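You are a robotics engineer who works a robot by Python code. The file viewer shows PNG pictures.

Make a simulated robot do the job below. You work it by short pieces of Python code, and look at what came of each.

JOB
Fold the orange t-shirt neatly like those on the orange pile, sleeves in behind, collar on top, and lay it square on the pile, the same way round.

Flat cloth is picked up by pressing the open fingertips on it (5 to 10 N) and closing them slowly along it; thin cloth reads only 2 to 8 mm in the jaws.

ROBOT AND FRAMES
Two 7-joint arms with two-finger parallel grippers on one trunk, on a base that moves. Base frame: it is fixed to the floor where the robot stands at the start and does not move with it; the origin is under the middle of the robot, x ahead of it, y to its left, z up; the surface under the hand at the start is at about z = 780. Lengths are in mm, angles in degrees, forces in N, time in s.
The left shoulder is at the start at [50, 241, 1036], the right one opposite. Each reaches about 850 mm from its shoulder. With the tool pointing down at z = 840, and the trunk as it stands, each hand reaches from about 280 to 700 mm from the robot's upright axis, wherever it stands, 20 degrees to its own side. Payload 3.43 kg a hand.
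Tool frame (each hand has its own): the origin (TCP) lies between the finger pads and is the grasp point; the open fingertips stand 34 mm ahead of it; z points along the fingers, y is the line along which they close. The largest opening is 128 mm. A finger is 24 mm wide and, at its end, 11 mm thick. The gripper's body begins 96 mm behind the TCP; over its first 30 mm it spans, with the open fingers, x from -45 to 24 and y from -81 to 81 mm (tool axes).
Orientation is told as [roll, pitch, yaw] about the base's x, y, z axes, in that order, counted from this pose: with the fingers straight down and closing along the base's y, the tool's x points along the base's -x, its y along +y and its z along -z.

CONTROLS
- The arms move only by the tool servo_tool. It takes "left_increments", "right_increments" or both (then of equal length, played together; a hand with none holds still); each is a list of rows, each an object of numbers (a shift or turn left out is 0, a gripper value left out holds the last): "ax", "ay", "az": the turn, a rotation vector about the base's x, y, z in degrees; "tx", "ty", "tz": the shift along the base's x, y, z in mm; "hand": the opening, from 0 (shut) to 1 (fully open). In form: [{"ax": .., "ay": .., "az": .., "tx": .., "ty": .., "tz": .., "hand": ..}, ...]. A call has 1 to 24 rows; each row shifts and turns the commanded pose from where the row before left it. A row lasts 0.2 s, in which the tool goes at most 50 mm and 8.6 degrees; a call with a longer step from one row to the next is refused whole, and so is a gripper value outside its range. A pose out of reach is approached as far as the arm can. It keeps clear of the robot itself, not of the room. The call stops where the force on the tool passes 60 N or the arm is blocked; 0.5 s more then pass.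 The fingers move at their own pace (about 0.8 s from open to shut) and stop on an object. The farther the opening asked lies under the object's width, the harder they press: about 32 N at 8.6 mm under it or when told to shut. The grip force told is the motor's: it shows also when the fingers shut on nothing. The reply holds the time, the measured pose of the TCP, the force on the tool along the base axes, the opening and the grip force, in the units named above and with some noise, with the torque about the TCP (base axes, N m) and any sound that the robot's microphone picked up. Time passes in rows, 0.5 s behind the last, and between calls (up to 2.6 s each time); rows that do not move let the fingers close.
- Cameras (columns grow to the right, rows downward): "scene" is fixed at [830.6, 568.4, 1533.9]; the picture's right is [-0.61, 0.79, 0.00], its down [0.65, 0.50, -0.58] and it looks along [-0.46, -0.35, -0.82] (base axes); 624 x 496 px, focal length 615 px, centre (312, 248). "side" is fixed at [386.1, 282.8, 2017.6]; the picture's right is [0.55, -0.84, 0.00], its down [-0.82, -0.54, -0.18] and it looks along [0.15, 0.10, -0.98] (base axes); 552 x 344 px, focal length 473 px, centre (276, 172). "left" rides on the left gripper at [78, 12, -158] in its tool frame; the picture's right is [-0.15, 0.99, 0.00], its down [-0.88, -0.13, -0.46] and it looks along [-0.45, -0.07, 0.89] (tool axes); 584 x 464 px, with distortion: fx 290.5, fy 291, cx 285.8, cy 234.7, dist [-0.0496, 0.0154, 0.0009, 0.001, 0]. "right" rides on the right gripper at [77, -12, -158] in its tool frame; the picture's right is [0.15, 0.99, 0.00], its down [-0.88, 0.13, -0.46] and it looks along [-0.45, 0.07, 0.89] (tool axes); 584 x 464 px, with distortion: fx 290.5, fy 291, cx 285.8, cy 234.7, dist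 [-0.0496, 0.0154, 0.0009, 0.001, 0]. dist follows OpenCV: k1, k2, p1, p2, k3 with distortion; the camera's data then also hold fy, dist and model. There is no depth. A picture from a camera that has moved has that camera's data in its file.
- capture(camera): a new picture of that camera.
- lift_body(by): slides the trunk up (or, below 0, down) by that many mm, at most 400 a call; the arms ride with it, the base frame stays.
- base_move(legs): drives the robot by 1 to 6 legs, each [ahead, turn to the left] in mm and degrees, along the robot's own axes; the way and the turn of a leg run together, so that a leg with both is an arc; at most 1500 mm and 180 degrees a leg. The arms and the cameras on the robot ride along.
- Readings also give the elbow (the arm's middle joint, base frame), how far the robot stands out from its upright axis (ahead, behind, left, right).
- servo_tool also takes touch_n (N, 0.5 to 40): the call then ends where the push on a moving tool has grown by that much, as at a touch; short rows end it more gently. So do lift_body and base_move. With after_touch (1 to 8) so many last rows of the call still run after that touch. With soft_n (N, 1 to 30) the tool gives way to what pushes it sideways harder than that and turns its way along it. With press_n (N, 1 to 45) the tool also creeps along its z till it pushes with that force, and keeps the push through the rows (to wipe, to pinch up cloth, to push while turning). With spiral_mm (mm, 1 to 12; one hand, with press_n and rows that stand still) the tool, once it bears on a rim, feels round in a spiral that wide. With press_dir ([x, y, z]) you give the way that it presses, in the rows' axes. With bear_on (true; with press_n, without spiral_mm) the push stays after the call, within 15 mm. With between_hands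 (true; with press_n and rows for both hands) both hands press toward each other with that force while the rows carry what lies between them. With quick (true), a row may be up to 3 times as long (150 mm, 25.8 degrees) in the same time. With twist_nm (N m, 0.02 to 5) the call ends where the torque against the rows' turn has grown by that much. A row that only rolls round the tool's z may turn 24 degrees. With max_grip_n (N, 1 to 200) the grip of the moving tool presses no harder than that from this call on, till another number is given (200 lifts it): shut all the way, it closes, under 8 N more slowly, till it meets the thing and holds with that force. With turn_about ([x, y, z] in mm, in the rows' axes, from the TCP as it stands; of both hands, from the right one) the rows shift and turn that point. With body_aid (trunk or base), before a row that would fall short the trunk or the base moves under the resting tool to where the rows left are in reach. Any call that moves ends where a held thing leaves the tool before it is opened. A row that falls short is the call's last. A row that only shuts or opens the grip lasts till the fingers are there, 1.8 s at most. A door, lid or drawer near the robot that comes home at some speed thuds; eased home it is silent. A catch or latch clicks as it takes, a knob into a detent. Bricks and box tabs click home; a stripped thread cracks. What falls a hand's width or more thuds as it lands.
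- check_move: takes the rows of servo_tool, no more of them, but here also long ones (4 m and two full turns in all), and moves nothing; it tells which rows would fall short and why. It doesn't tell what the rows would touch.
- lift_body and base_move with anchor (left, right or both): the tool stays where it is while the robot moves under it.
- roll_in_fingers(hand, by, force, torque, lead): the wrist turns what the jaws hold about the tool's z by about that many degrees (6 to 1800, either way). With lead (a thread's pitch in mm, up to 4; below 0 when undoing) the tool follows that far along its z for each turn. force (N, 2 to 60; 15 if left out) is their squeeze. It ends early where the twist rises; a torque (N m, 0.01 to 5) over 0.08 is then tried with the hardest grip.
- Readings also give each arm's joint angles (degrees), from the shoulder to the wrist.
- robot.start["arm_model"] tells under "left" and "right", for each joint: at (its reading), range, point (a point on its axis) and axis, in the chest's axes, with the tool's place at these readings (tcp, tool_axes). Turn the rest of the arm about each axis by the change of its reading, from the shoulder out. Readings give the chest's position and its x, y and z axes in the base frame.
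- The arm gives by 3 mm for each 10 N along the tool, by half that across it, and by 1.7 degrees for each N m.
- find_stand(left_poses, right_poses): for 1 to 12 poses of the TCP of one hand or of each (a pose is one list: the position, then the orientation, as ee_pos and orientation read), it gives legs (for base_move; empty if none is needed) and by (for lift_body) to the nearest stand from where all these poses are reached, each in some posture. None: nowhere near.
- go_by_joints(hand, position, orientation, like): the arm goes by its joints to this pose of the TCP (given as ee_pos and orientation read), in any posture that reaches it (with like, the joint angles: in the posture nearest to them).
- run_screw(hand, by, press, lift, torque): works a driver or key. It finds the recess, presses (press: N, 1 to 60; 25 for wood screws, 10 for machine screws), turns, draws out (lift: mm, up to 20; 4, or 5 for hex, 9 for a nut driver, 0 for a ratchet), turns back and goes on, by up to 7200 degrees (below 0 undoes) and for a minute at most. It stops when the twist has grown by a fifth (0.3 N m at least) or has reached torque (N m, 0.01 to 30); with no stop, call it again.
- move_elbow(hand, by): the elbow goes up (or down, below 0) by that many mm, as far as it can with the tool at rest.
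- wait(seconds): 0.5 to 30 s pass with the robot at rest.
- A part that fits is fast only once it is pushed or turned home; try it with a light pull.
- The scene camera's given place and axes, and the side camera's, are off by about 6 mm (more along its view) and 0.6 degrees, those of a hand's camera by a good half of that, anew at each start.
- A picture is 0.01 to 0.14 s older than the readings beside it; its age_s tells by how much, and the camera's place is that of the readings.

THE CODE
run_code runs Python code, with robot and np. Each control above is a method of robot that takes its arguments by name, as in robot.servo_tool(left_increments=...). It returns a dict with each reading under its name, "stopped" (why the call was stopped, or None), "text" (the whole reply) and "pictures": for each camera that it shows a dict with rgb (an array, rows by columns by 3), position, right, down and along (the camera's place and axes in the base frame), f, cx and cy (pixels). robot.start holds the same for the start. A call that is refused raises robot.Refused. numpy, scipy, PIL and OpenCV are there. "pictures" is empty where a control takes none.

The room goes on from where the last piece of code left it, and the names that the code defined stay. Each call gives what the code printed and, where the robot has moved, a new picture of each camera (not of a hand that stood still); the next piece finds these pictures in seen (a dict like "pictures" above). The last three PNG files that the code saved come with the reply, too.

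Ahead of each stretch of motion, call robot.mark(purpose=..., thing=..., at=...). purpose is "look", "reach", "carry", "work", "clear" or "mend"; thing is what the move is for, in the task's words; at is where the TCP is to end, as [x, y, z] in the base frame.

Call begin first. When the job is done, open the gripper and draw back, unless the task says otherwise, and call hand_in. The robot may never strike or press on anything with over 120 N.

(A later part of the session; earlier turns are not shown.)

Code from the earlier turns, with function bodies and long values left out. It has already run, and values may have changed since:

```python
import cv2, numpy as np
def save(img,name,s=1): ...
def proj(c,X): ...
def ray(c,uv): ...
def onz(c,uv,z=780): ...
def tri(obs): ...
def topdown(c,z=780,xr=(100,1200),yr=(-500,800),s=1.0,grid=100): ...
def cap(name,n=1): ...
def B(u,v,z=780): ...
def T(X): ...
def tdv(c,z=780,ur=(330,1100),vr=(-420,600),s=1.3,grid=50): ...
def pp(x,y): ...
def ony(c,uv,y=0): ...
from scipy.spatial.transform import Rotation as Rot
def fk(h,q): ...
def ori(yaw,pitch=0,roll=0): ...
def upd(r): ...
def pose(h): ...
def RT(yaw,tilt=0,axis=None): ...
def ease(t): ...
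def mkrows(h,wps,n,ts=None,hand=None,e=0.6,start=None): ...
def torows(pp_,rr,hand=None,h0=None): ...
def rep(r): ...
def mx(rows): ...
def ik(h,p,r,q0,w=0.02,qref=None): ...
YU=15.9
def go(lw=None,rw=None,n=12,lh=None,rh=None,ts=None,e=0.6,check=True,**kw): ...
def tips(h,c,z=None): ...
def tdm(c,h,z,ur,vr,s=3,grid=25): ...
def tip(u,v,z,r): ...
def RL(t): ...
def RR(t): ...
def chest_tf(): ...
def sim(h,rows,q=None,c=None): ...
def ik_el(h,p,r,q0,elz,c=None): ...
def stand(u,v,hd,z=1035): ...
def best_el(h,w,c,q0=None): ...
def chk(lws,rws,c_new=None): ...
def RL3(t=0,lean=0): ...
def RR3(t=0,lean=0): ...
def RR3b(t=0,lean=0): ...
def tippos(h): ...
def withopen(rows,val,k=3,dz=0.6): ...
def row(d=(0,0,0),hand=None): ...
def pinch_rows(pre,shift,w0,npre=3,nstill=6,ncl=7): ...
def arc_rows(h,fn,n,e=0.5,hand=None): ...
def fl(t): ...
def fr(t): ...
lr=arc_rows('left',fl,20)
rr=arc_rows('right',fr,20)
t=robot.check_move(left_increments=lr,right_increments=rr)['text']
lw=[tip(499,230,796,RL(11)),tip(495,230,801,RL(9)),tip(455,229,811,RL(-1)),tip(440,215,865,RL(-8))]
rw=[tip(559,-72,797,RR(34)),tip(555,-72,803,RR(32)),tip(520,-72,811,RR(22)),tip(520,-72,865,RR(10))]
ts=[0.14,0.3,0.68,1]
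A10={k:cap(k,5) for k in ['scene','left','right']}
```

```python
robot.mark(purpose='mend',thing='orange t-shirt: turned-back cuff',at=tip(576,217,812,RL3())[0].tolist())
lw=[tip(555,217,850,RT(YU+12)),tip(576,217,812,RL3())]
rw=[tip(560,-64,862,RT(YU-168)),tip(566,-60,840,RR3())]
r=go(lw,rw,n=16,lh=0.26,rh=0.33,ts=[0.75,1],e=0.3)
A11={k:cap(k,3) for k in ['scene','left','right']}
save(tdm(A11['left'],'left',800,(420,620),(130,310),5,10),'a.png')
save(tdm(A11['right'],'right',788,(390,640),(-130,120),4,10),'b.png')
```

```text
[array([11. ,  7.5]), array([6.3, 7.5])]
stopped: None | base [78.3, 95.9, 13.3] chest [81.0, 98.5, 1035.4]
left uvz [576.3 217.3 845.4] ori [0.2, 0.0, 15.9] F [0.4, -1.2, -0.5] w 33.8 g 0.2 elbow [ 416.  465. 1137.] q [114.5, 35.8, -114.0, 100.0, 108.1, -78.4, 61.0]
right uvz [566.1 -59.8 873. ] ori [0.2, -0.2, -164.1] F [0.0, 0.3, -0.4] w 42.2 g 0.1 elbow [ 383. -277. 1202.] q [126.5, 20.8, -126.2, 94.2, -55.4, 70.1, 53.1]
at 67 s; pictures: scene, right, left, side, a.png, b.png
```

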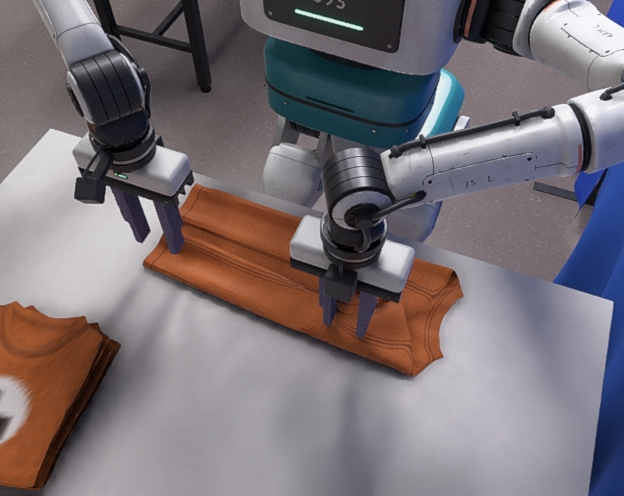

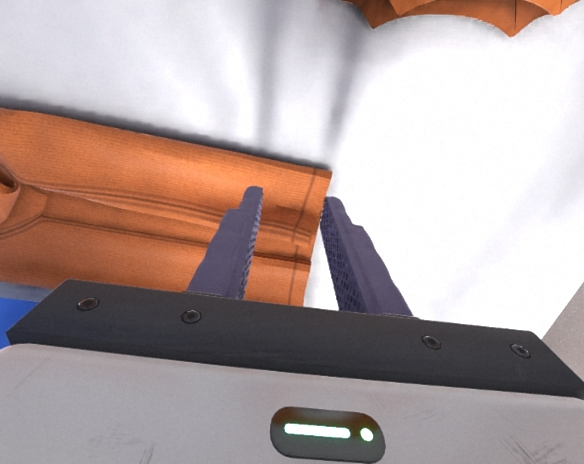

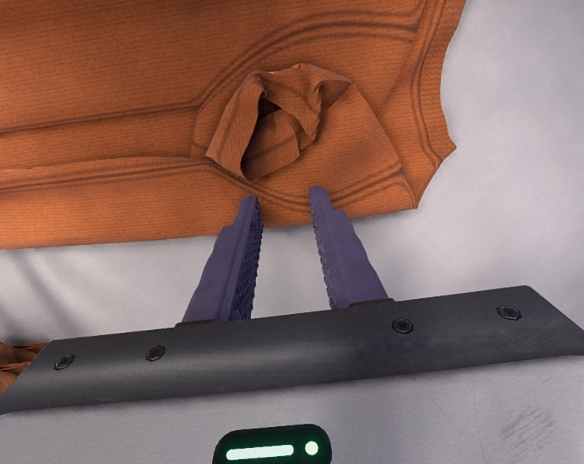

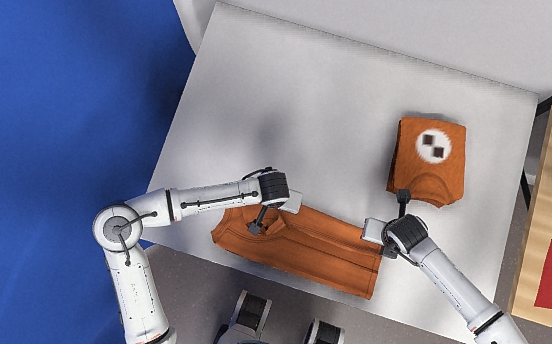

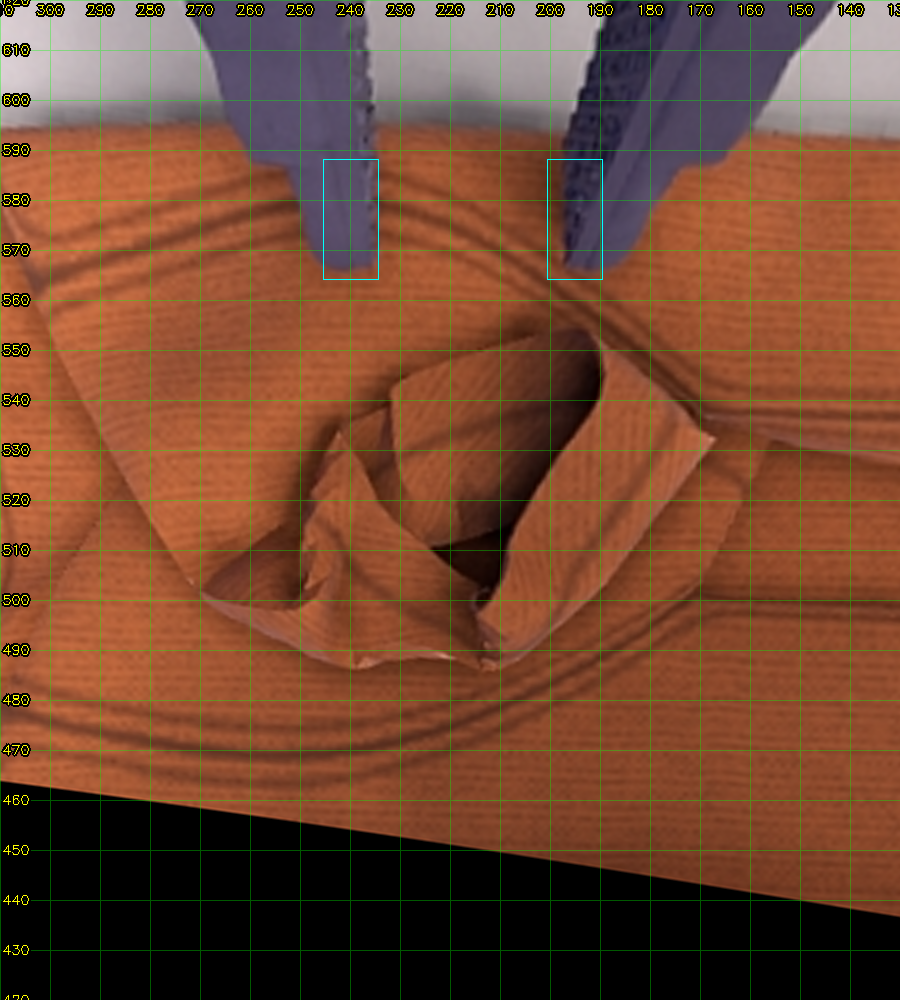

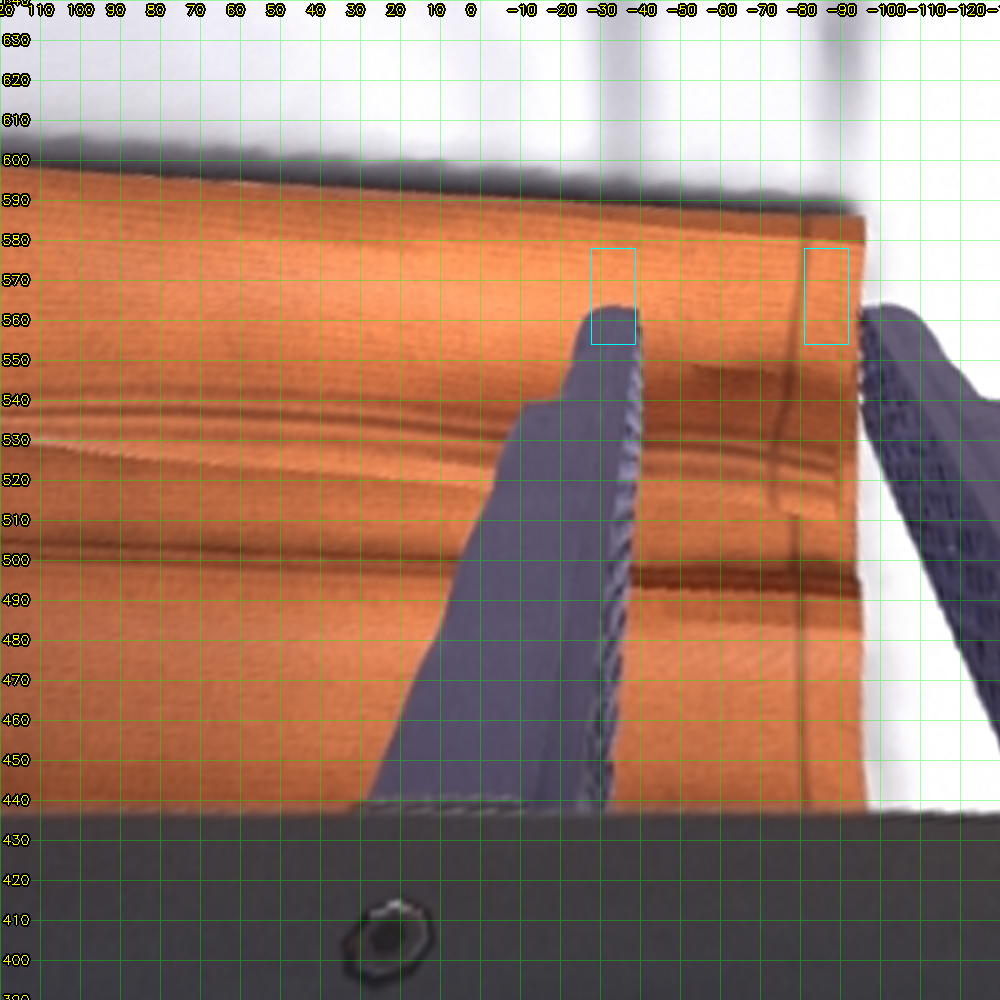

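```python
robot.mark(purpose='mend',thing='orange t-shirt: smooth the cuff flat',at=tip(440,207,835,RL3())[0].tolist())
lw=[tip(568,217,795,RL3()),tip(520,214,793,RL3()),tip(462,208,792,RL3()),tip(444,207,800,RL3()),tip(440,200,840,RL3())]
hs=np.r_[[0.26]*6,np.linspace(0.26,0.47,9)[1:],[0.47]*6]
r=go(lw,None,n=20,lh=hs,ts=[0.15,0.42,0.74,0.86,1],e=0.0)
A12={k:cap(k,3) for k in ['scene','left']}
save(tdm(A12['left'],'left',794,(390,620),(110,360),4,10),'a.png')
save(A12['scene']['rgb'][170:430,100:490],'c.png',3.5)
```

```text
[array([19. ,  0.1])]
stopped: None | base [78.3, 95.9, 13.3] chest [80.9, 98.6, 1035.5]
left uvz [439.3 199.9 875. ] ori [-0.1, -0.1, 15.9] F [0.3, 0.2, -2.0] w 60.8 g 0.0 elbow [ 383.  490. 1169.] q [124.5, 41.0, -110.7, 128.0, 112.4, -77.3, 82.6]
right uvz [565.9 -59.9 873.1] ori [0.2, -0.2, -164.0] F [0.2, 0.2, -0.8] w 42.2 g 0.2 elbow [ 382. -278. 1202.] q [126.5, 20.8, -126.2, 94.2, -55.4, 70.1, 53.1]
at 71 s; pictures: scene, left, side, a.png, c.png
```

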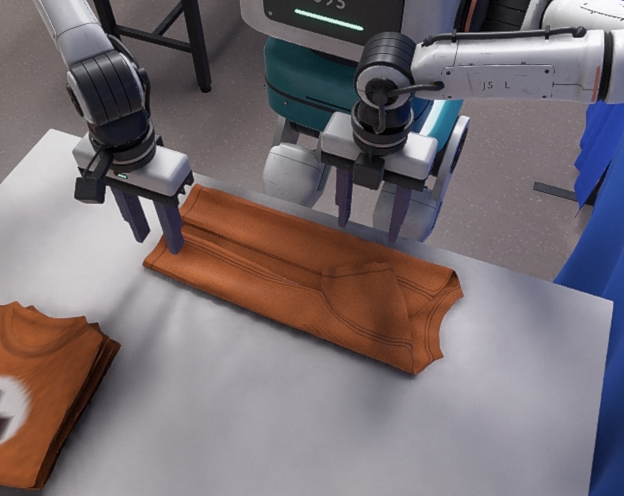

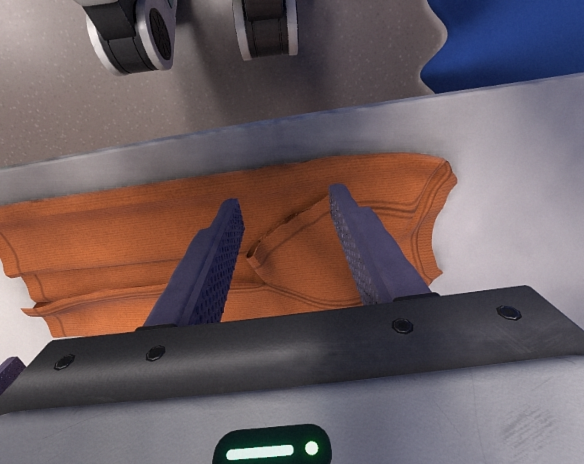

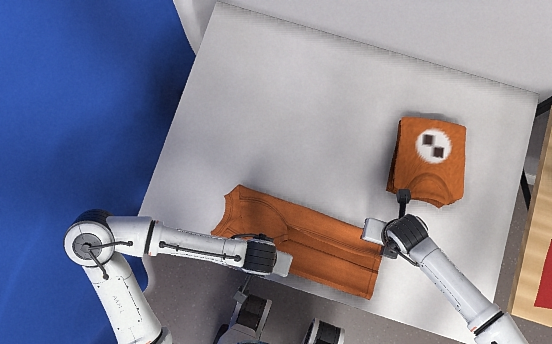

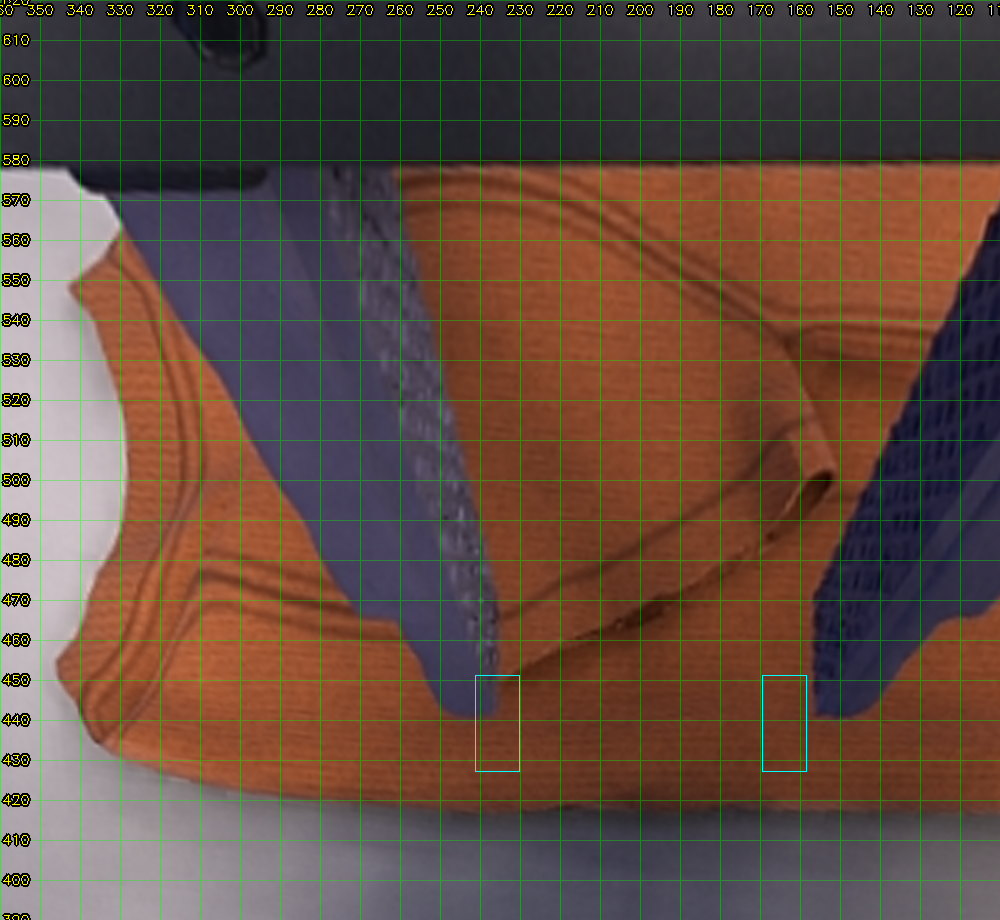

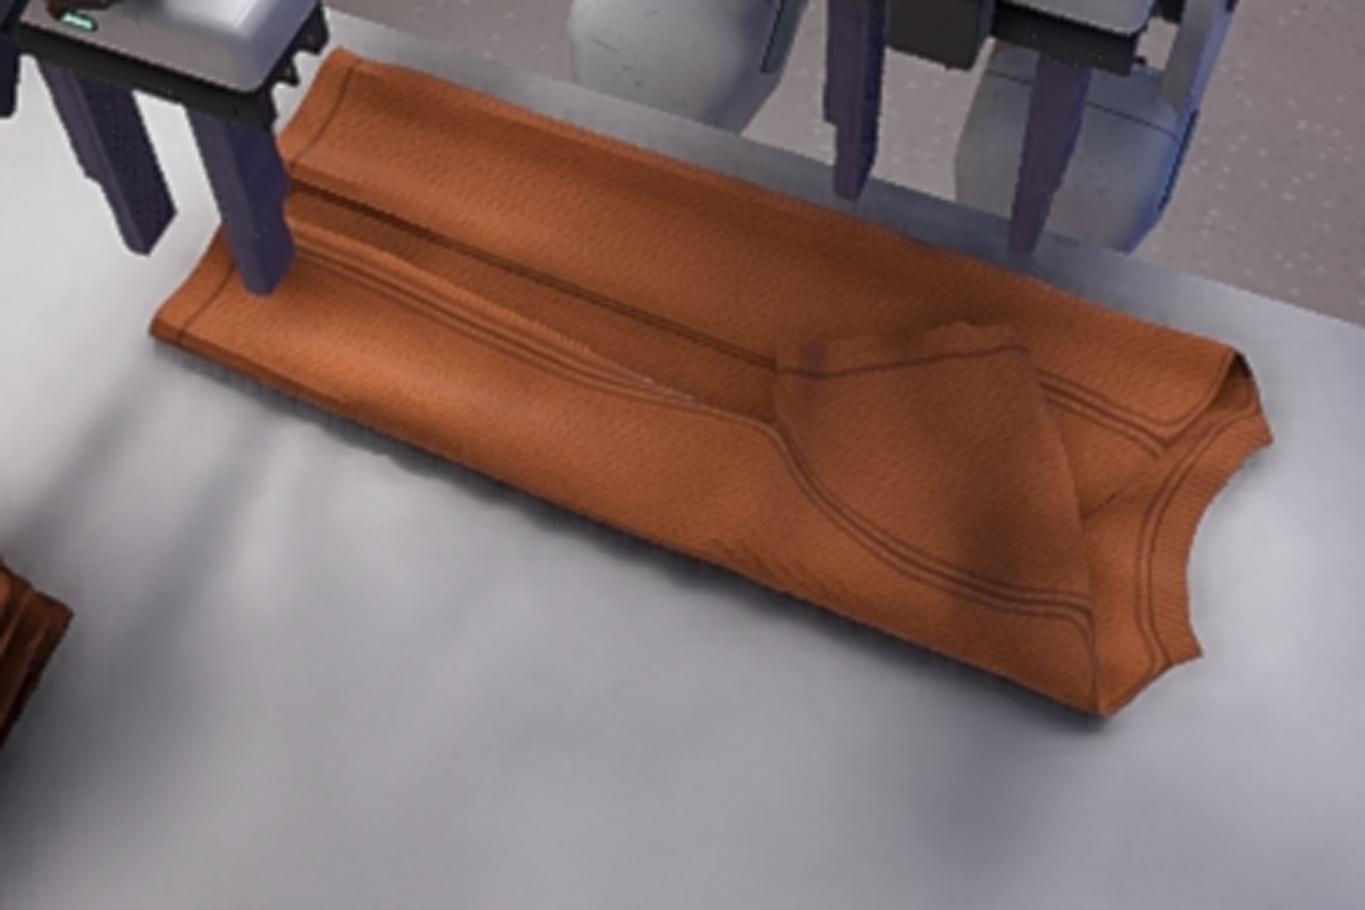

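```python
save(tdv(A12['scene'],790,(390,640),(-130,380),2.6,25),'a.png')
def seq3(un,uf,ln,lf,tl=35):
    lws=[tip(un,60,835,RL3(0,ln)),tip(un,-59,808,RL3(0,ln)),tip(un,-59,784,RL3(0,ln)),tip(un+2,5,885,RL3(8,ln)),tip(un+5,117,930,RL3(18,ln)),tip(un+8,230,890,RL3(27,ln)),tip(un+10,276,797,RL3(tl,ln))]
    rws=[tip(uf,-59,825,RR3(0,lf)),tip(uf,-59,808,RR3(0,lf)),tip(uf,-59,784,RR3(0,lf)),tip(uf+2,5,885,RR3(8,lf)),tip(uf+5,117,930,RR3(18,lf)),tip(uf+8,230,890,RR3(27,lf)),tip(uf+10,276,797,RR3(tl,lf))]
    return lws,rws
for a in [(441,567,0,0),(438,570,0,-4),(438,570,0,-8),(438,570,4,-8)]:
    print(a,chk(*seq3(*a)))
```

```text
(441, 567, 0, 0) every row is in reach
(438, 570, 0, -4) every row is in reach
(438, 570, 0, -8) every row is in reach
(438, 570, 4, -8) every row is in reach
at 71 s; pictures: scene, side, a.png
```

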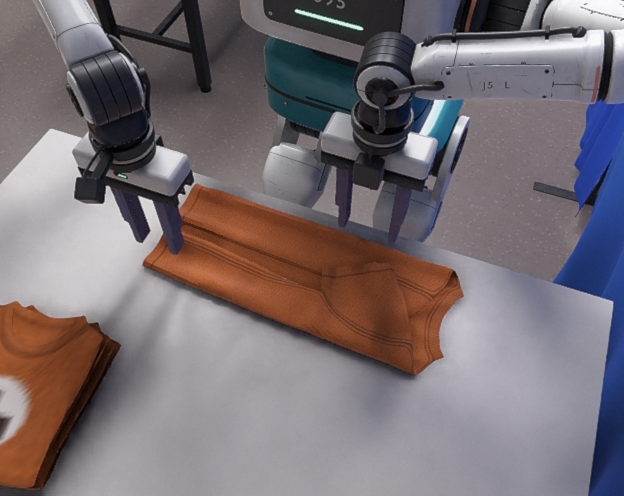

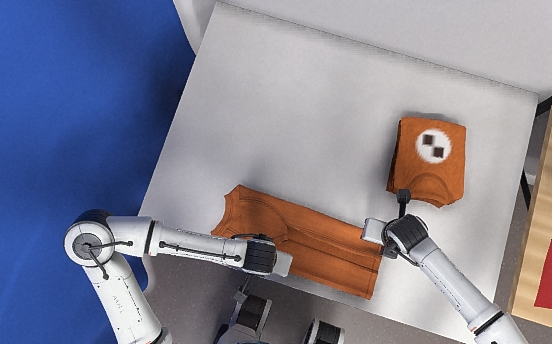

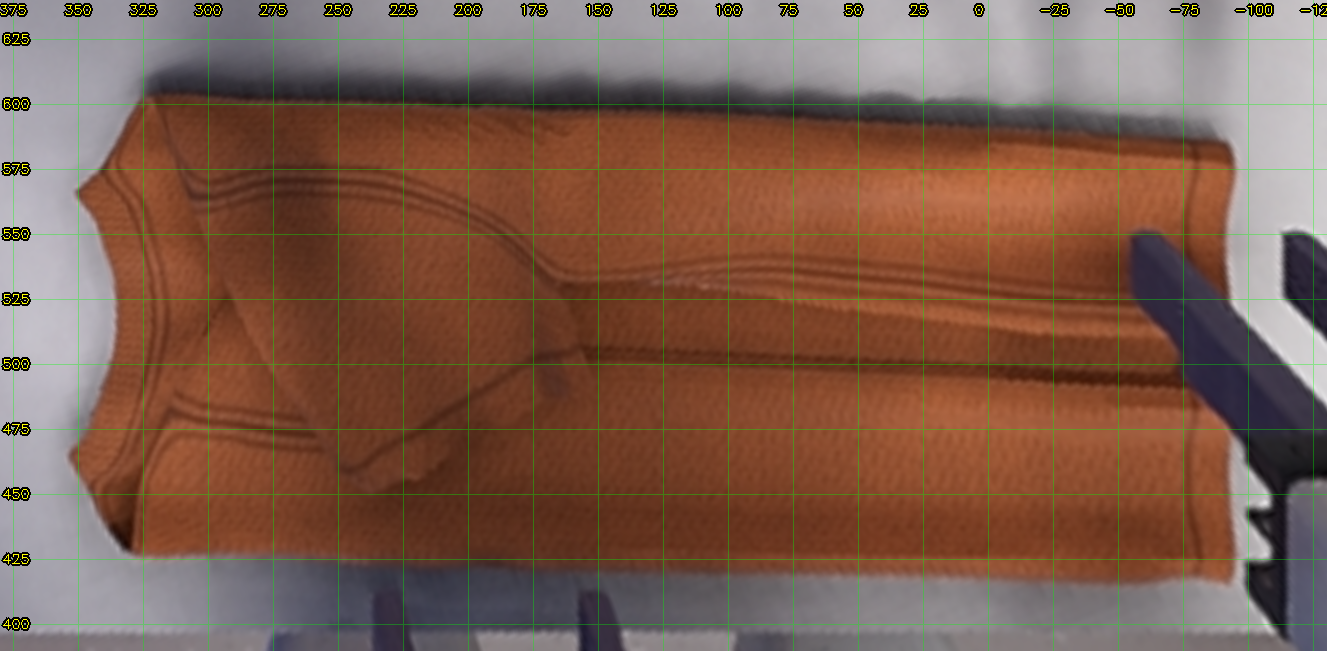

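```python
robot.mark(purpose='reach',thing='orange t-shirt: hem corners',at=B(440,-59,818).tolist())
lw=[tip(438,-35,832,RL3(0,2)),tip(440,-58,805,RL3(0,2))]
rw=[tip(569,-58,826,RR3(0,-4)),tip(567,-58,805,RR3(0,-4))]
r=go(lw,rw,n=14,lh=0.33,rh=0.33,ts=[0.72,1],e=0.4)
A13={k:cap(k,3) for k in ['scene','left','right','side']}
save(np.hstack([tdm(A13['left'],'left',788,(390,620),(-120,30),4,10),tdm(A13['right'],'right',788,(390,620),(-120,30),4,10)]),'a.png')
save(A13['side']['rgb'][180:344,280:480],'b.png',5)
```

```text
[array([30.6,  0.2]), array([5.5, 0.5])]
stopped: None | base [78.3, 95.9, 13.3] chest [80.9, 98.5, 1035.4]
left uvz [438.9 -58.4 838.6] ori [0.0, -1.8, 16.0] F [-0.2, 0.4, 0.3] w 42.6 g 0.0 elbow [ 439.  230. 1162.] q [115.7, -9.1, -105.8, 91.0, 114.5, -71.6, 95.7]
right uvz [569.5 -58.  839. ] ori [0.1, -3.7, -164.1] F [0.0, 0.5, -0.3] w 42.2 g 0.1 elbow [ 399. -270. 1180.] q [121.2, 19.1, -126.9, 90.6, -55.2, 69.8, 51.2]
at 74 s; pictures: scene, right, left, side, a.png, b.png
```

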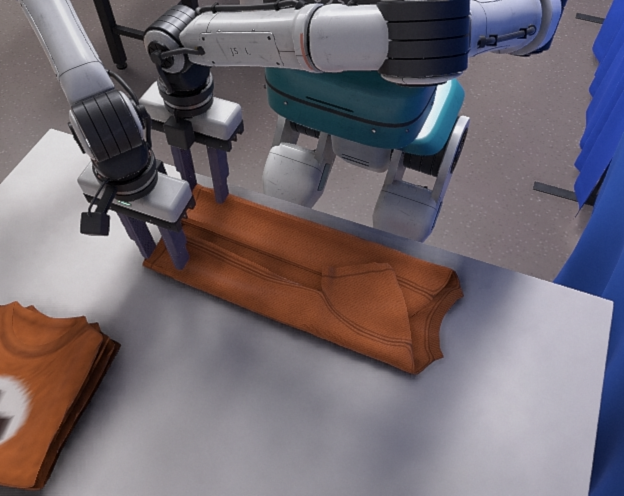

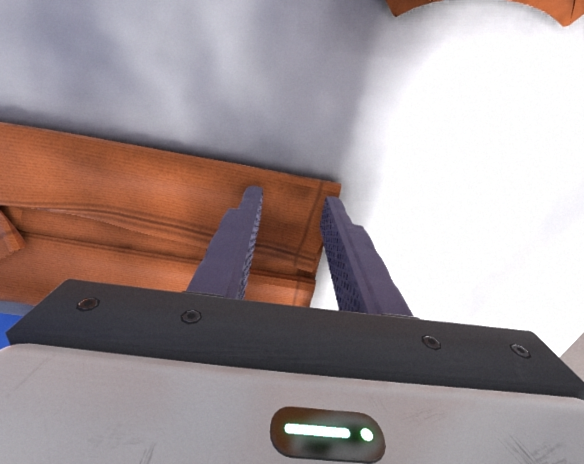

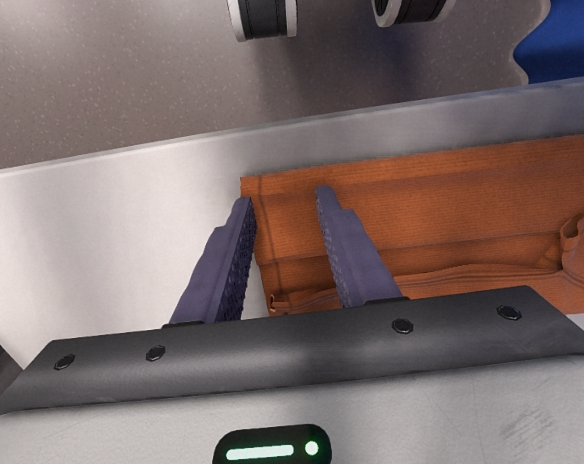

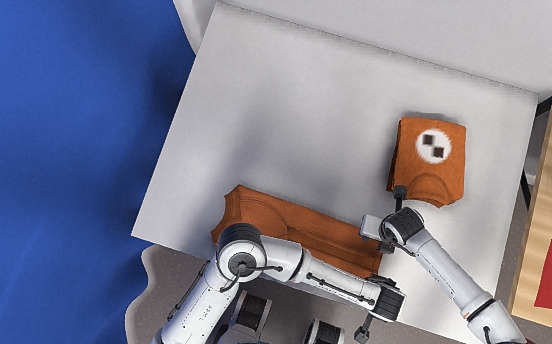

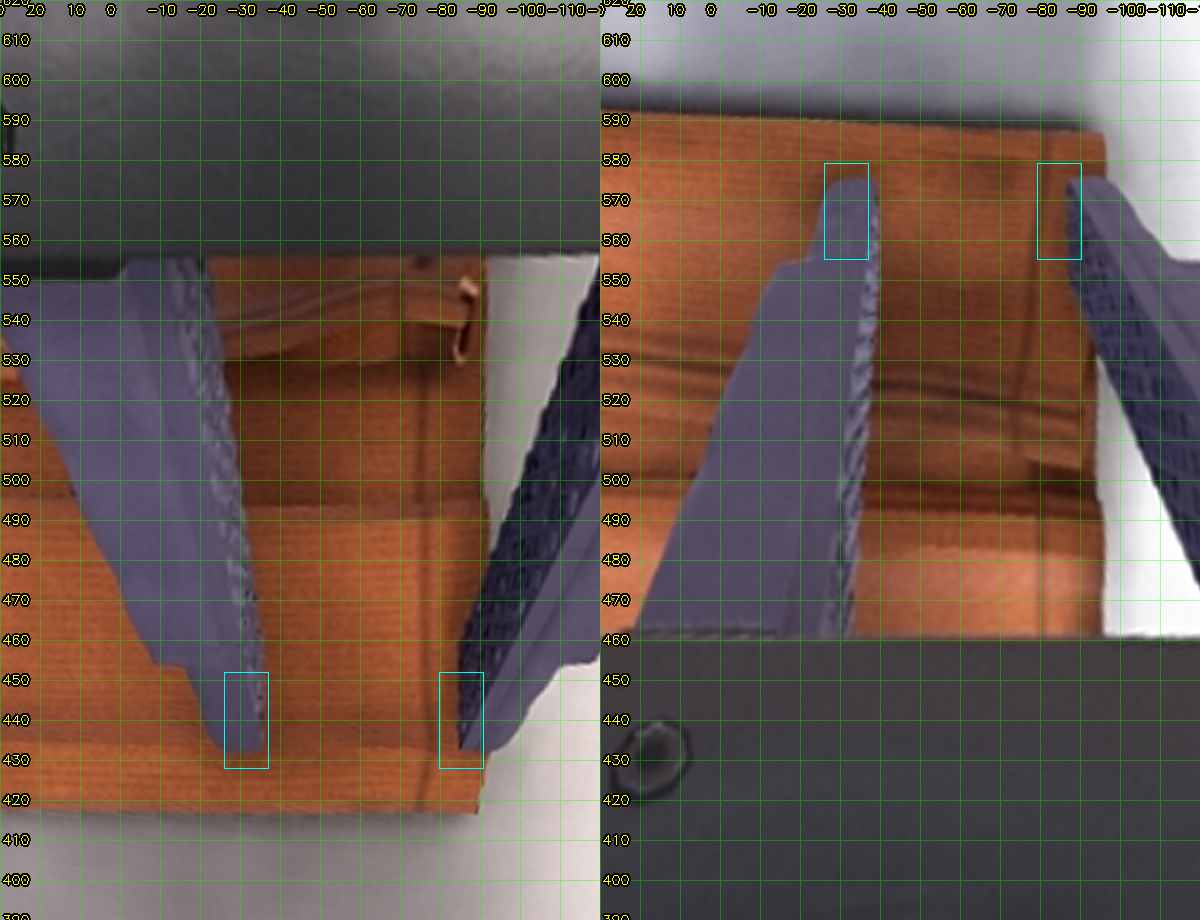

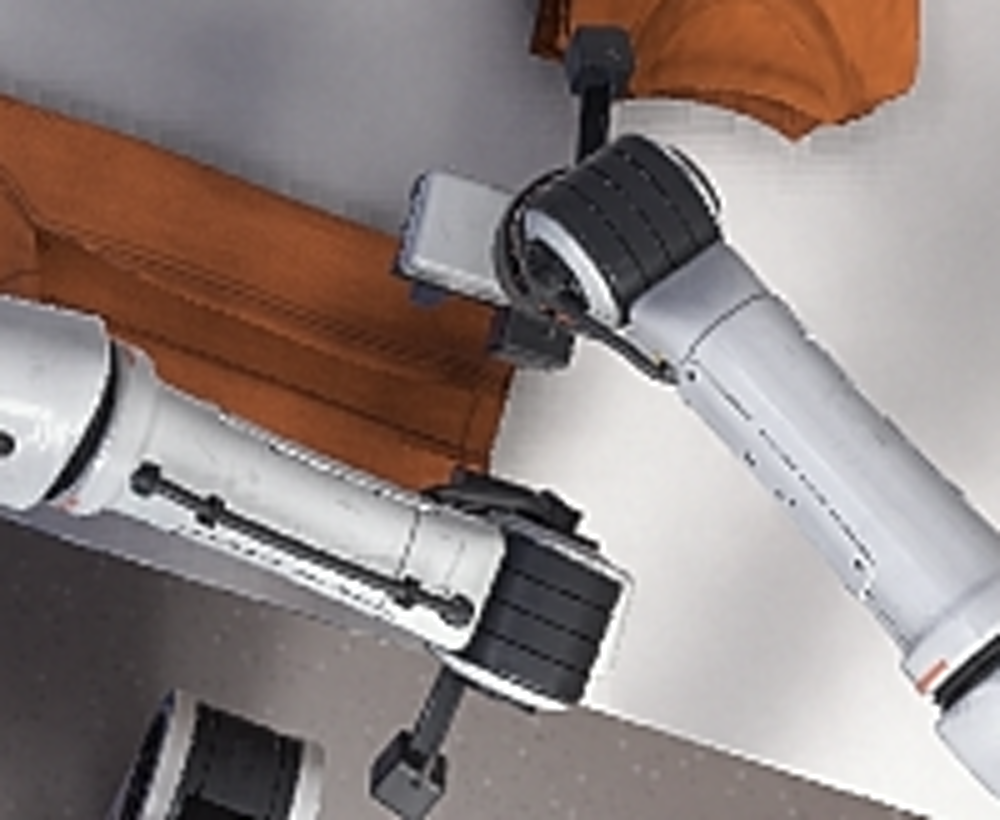

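```python
lr=pinch_rows((0,0,-13),(0,15,0),0.33,ncl=8); rr=pinch_rows((0,0,-13),(0,15,0),0.33,ncl=8)
r=robot.servo_tool(left_increments=lr,right_increments=rr,press_n=9); rep(r)
print(tippos('left'),tippos('right'))
A14={k:cap(k,3) for k in ['scene','left','right','side']}
save(tdv(A14['scene'],790,(390,640),(-130,380),2.6,25),'a.png')
save(np.hstack([A14['left']['rgb'][130:330,180:420],A14['right']['rgb'][130:330,160:400]]),'b.png',3)
```

```text
stopped: None | base [78.3, 95.9, 13.3] chest [80.0, 98.3, 1035.4]
left uvz [439.1 -45.3 818. ] ori [-0.5, -2.2, 16.0] F [2.1, -2.8, 8.9] w 6.5 g 15.5 elbow [ 445.  239. 1154.] q [114.0, -7.2, -107.8, 94.8, 111.3, -68.7, 97.4]
right uvz [568.1 -43.8 818.8] ori [0.1, -3.5, -164.0] F [1.3, -1.0, 8.9] w 6.8 g 19.0 elbow [ 409. -259. 1170.] q [118.7, 16.9, -127.0, 90.2, -56.7, 67.5, 53.2]
[440.387271   -45.61893779 784.0263545 ] [566.05517812 -43.88415284 784.86346854]
at 79 s; pictures: scene, right, left, side, a.png, b.png
```

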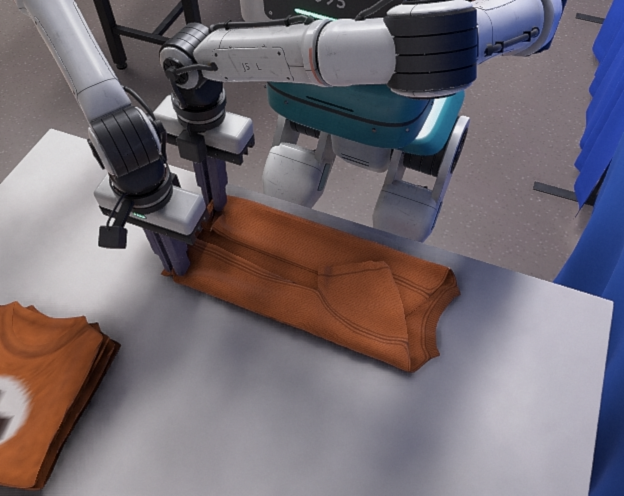

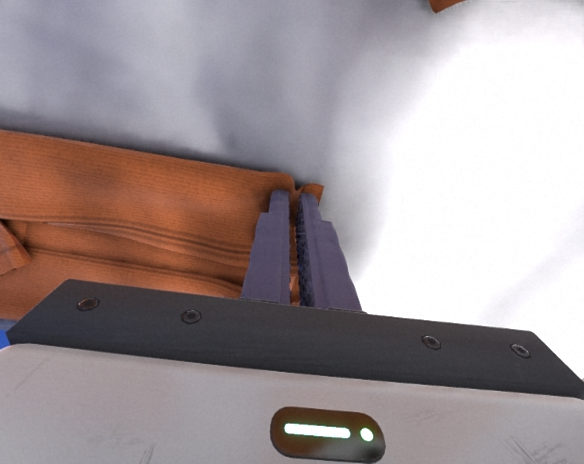

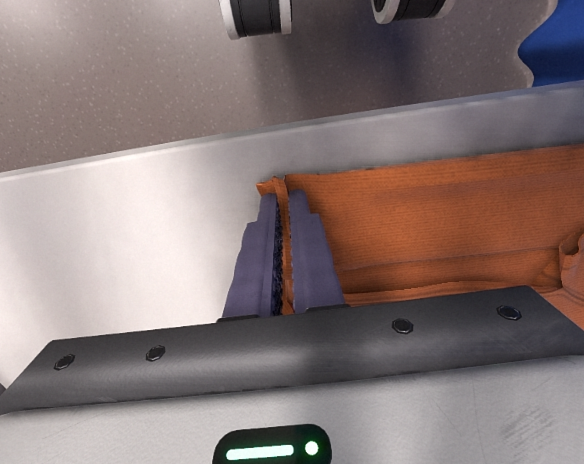

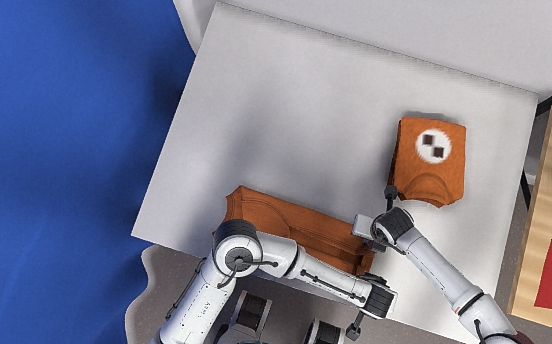

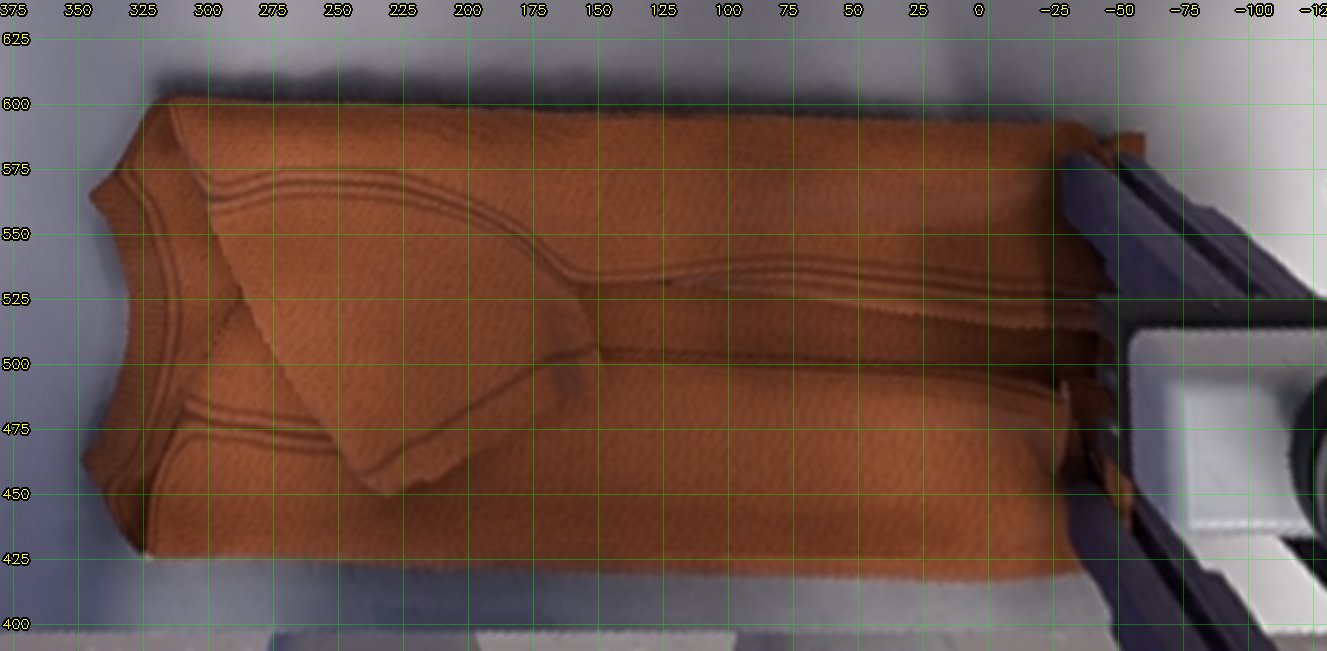

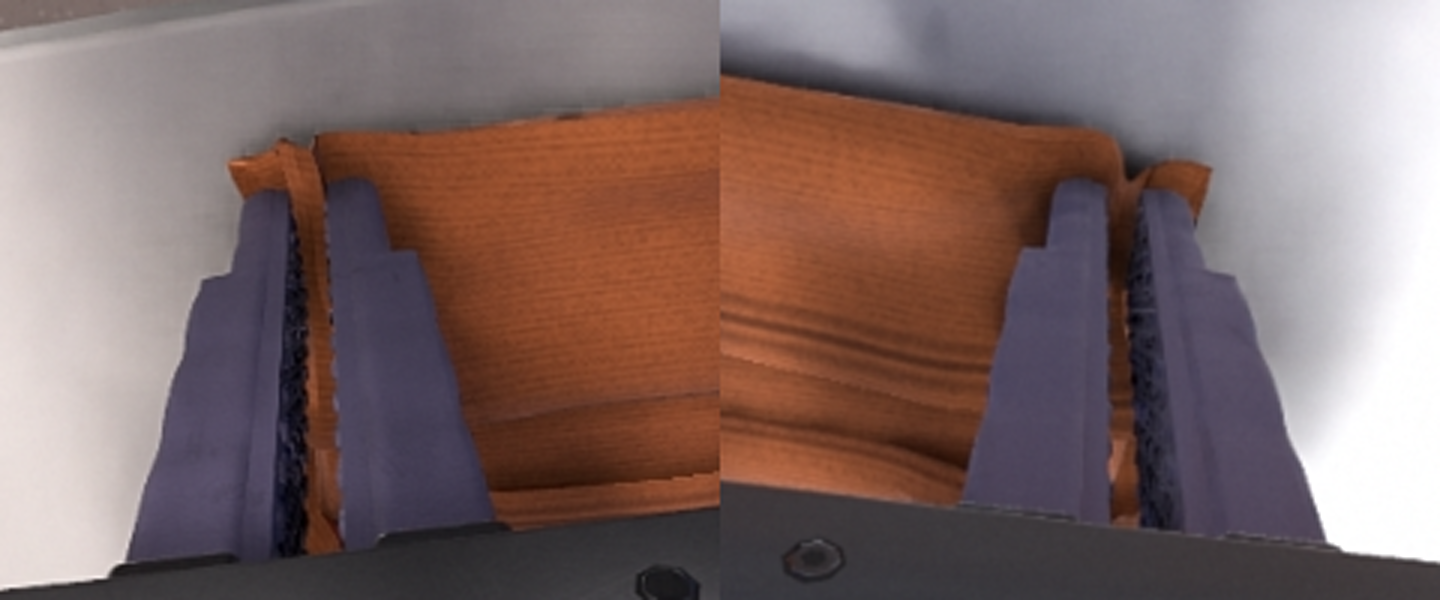

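```python
def f3(u0,v0,R3,ln):
    def f(t):
        a=np.pi*t; c=(v0+270)/2; R=(270-v0)/2
        return tip(u0+10.5*(1-np.cos(a))/2,c-R*np.cos(a),784.5+15*t+138*np.sin(a),R3(35*t,ln))
    return f
fL=f3(440.4,-45.3,RL3,2); fR=f3(566.1,-44,RR3,-4)
robot.mark(purpose='work',thing='orange t-shirt: fold the hem up to the shoulders',at=fL(1)[0].tolist())
lr=arc_rows('left',fL,24); rr=arc_rows('right',fR,24)
t=robot.check_move(left_increments=lr,right_increments=rr)['text']; print(mx(lr),t)
oL=sim('left',lr); oR=sim('right',rr)
def segd(p,a,b):
    t=np.clip((p-a)@(b-a)/((b-a)@(b-a)),0,1); return np.linalg.norm(p-a-t*(b-a))
for i in (0,8,12,16,20,23):
    pl=fk('left',oL[i][0])[2]; pr=fk('right',oR[i][0])[2]
    print(i,'elbows',oL[i][2].round(),oR[i][2].round(),'Lwrist-Rforearm',round(segd(pl[5],pr[3],pr[5])),'Rwrist-Lforearm',round(segd(pr[5],pl[3],pl[5])))
if 'every row is in reach' in t and max(x[2][1] for x in oL)<545:
    r=robot.servo_tool(left_increments=lr,right_increments=rr); rep(r)
    print(tippos('left'),tippos('right'))
    A15={k:cap(k,3) for k in ['scene','left','right','side']}
    save(tdm(A15['scene'],['left','right'],795,(390,640),(60,380),4,25),'a.png')
    save(np.hstack([A15['left']['rgb'][100:330,100:480],A15['right']['rgb'][100:330,100:480]]),'b.png',2)
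    save(A15['scene']['rgb'][190:410,240:490],'c.png',5)
```

```text
(np.float64(24.733198452528033), np.float64(1.8203848379629637)) every row is in reach
0 elbows [ 441.  237. 1159.] [ 405. -263. 1172.] Lwrist-Rforearm 123 Rwrist-Lforearm 154
8 elbows [ 416.  280. 1216.] [ 394. -246. 1201.] Lwrist-Rforearm 117 Rwrist-Lforearm 153
12 elbows [ 407.  344. 1228.] [ 409. -191. 1192.] Lwrist-Rforearm 122 Rwrist-Lforearm 152
16 elbows [ 406.  392. 1215.] [ 426. -144. 1159.] Lwrist-Rforearm 126 Rwrist-Lforearm 151
20 elbows [ 423.  393. 1190.] [ 439. -131. 1118.] Lwrist-Rforearm 129 Rwrist-Lforearm 150
23 elbows [ 438.  375. 1171.] [ 445. -137. 1093.] Lwrist-Rforearm 130 Rwrist-Lforearm 149
stopped: None | base [78.3, 95.9, 13.3] chest [80.3, 98.1, 1035.6]
left uvz [449.8 252.7 824.7] ori [35.6, -2.1, 15.7] F [2.1, 1.0, 7.4] w 6.5 g 14.6 elbow [ 440.  374. 1170.] q [118.4, 17.4, -122.0, 120.2, 105.3, -93.9, 93.9]
right uvz [578.6 250.9 827.3] ori [-35.6, -4.1, -164.1] F [0.9, -2.9, 10.9] w 6.5 g 18.0 elbow [ 447. -139. 1089.] q [101.4, -5.2, -111.2, 66.2, -44.6, 46.5, 52.1]
[450.93016606 272.51758588 797.07314096] [576.593555   270.68644559 799.72532477]
at 84 s; pictures: scene, right, left, side, a.png, b.png, c.png
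```

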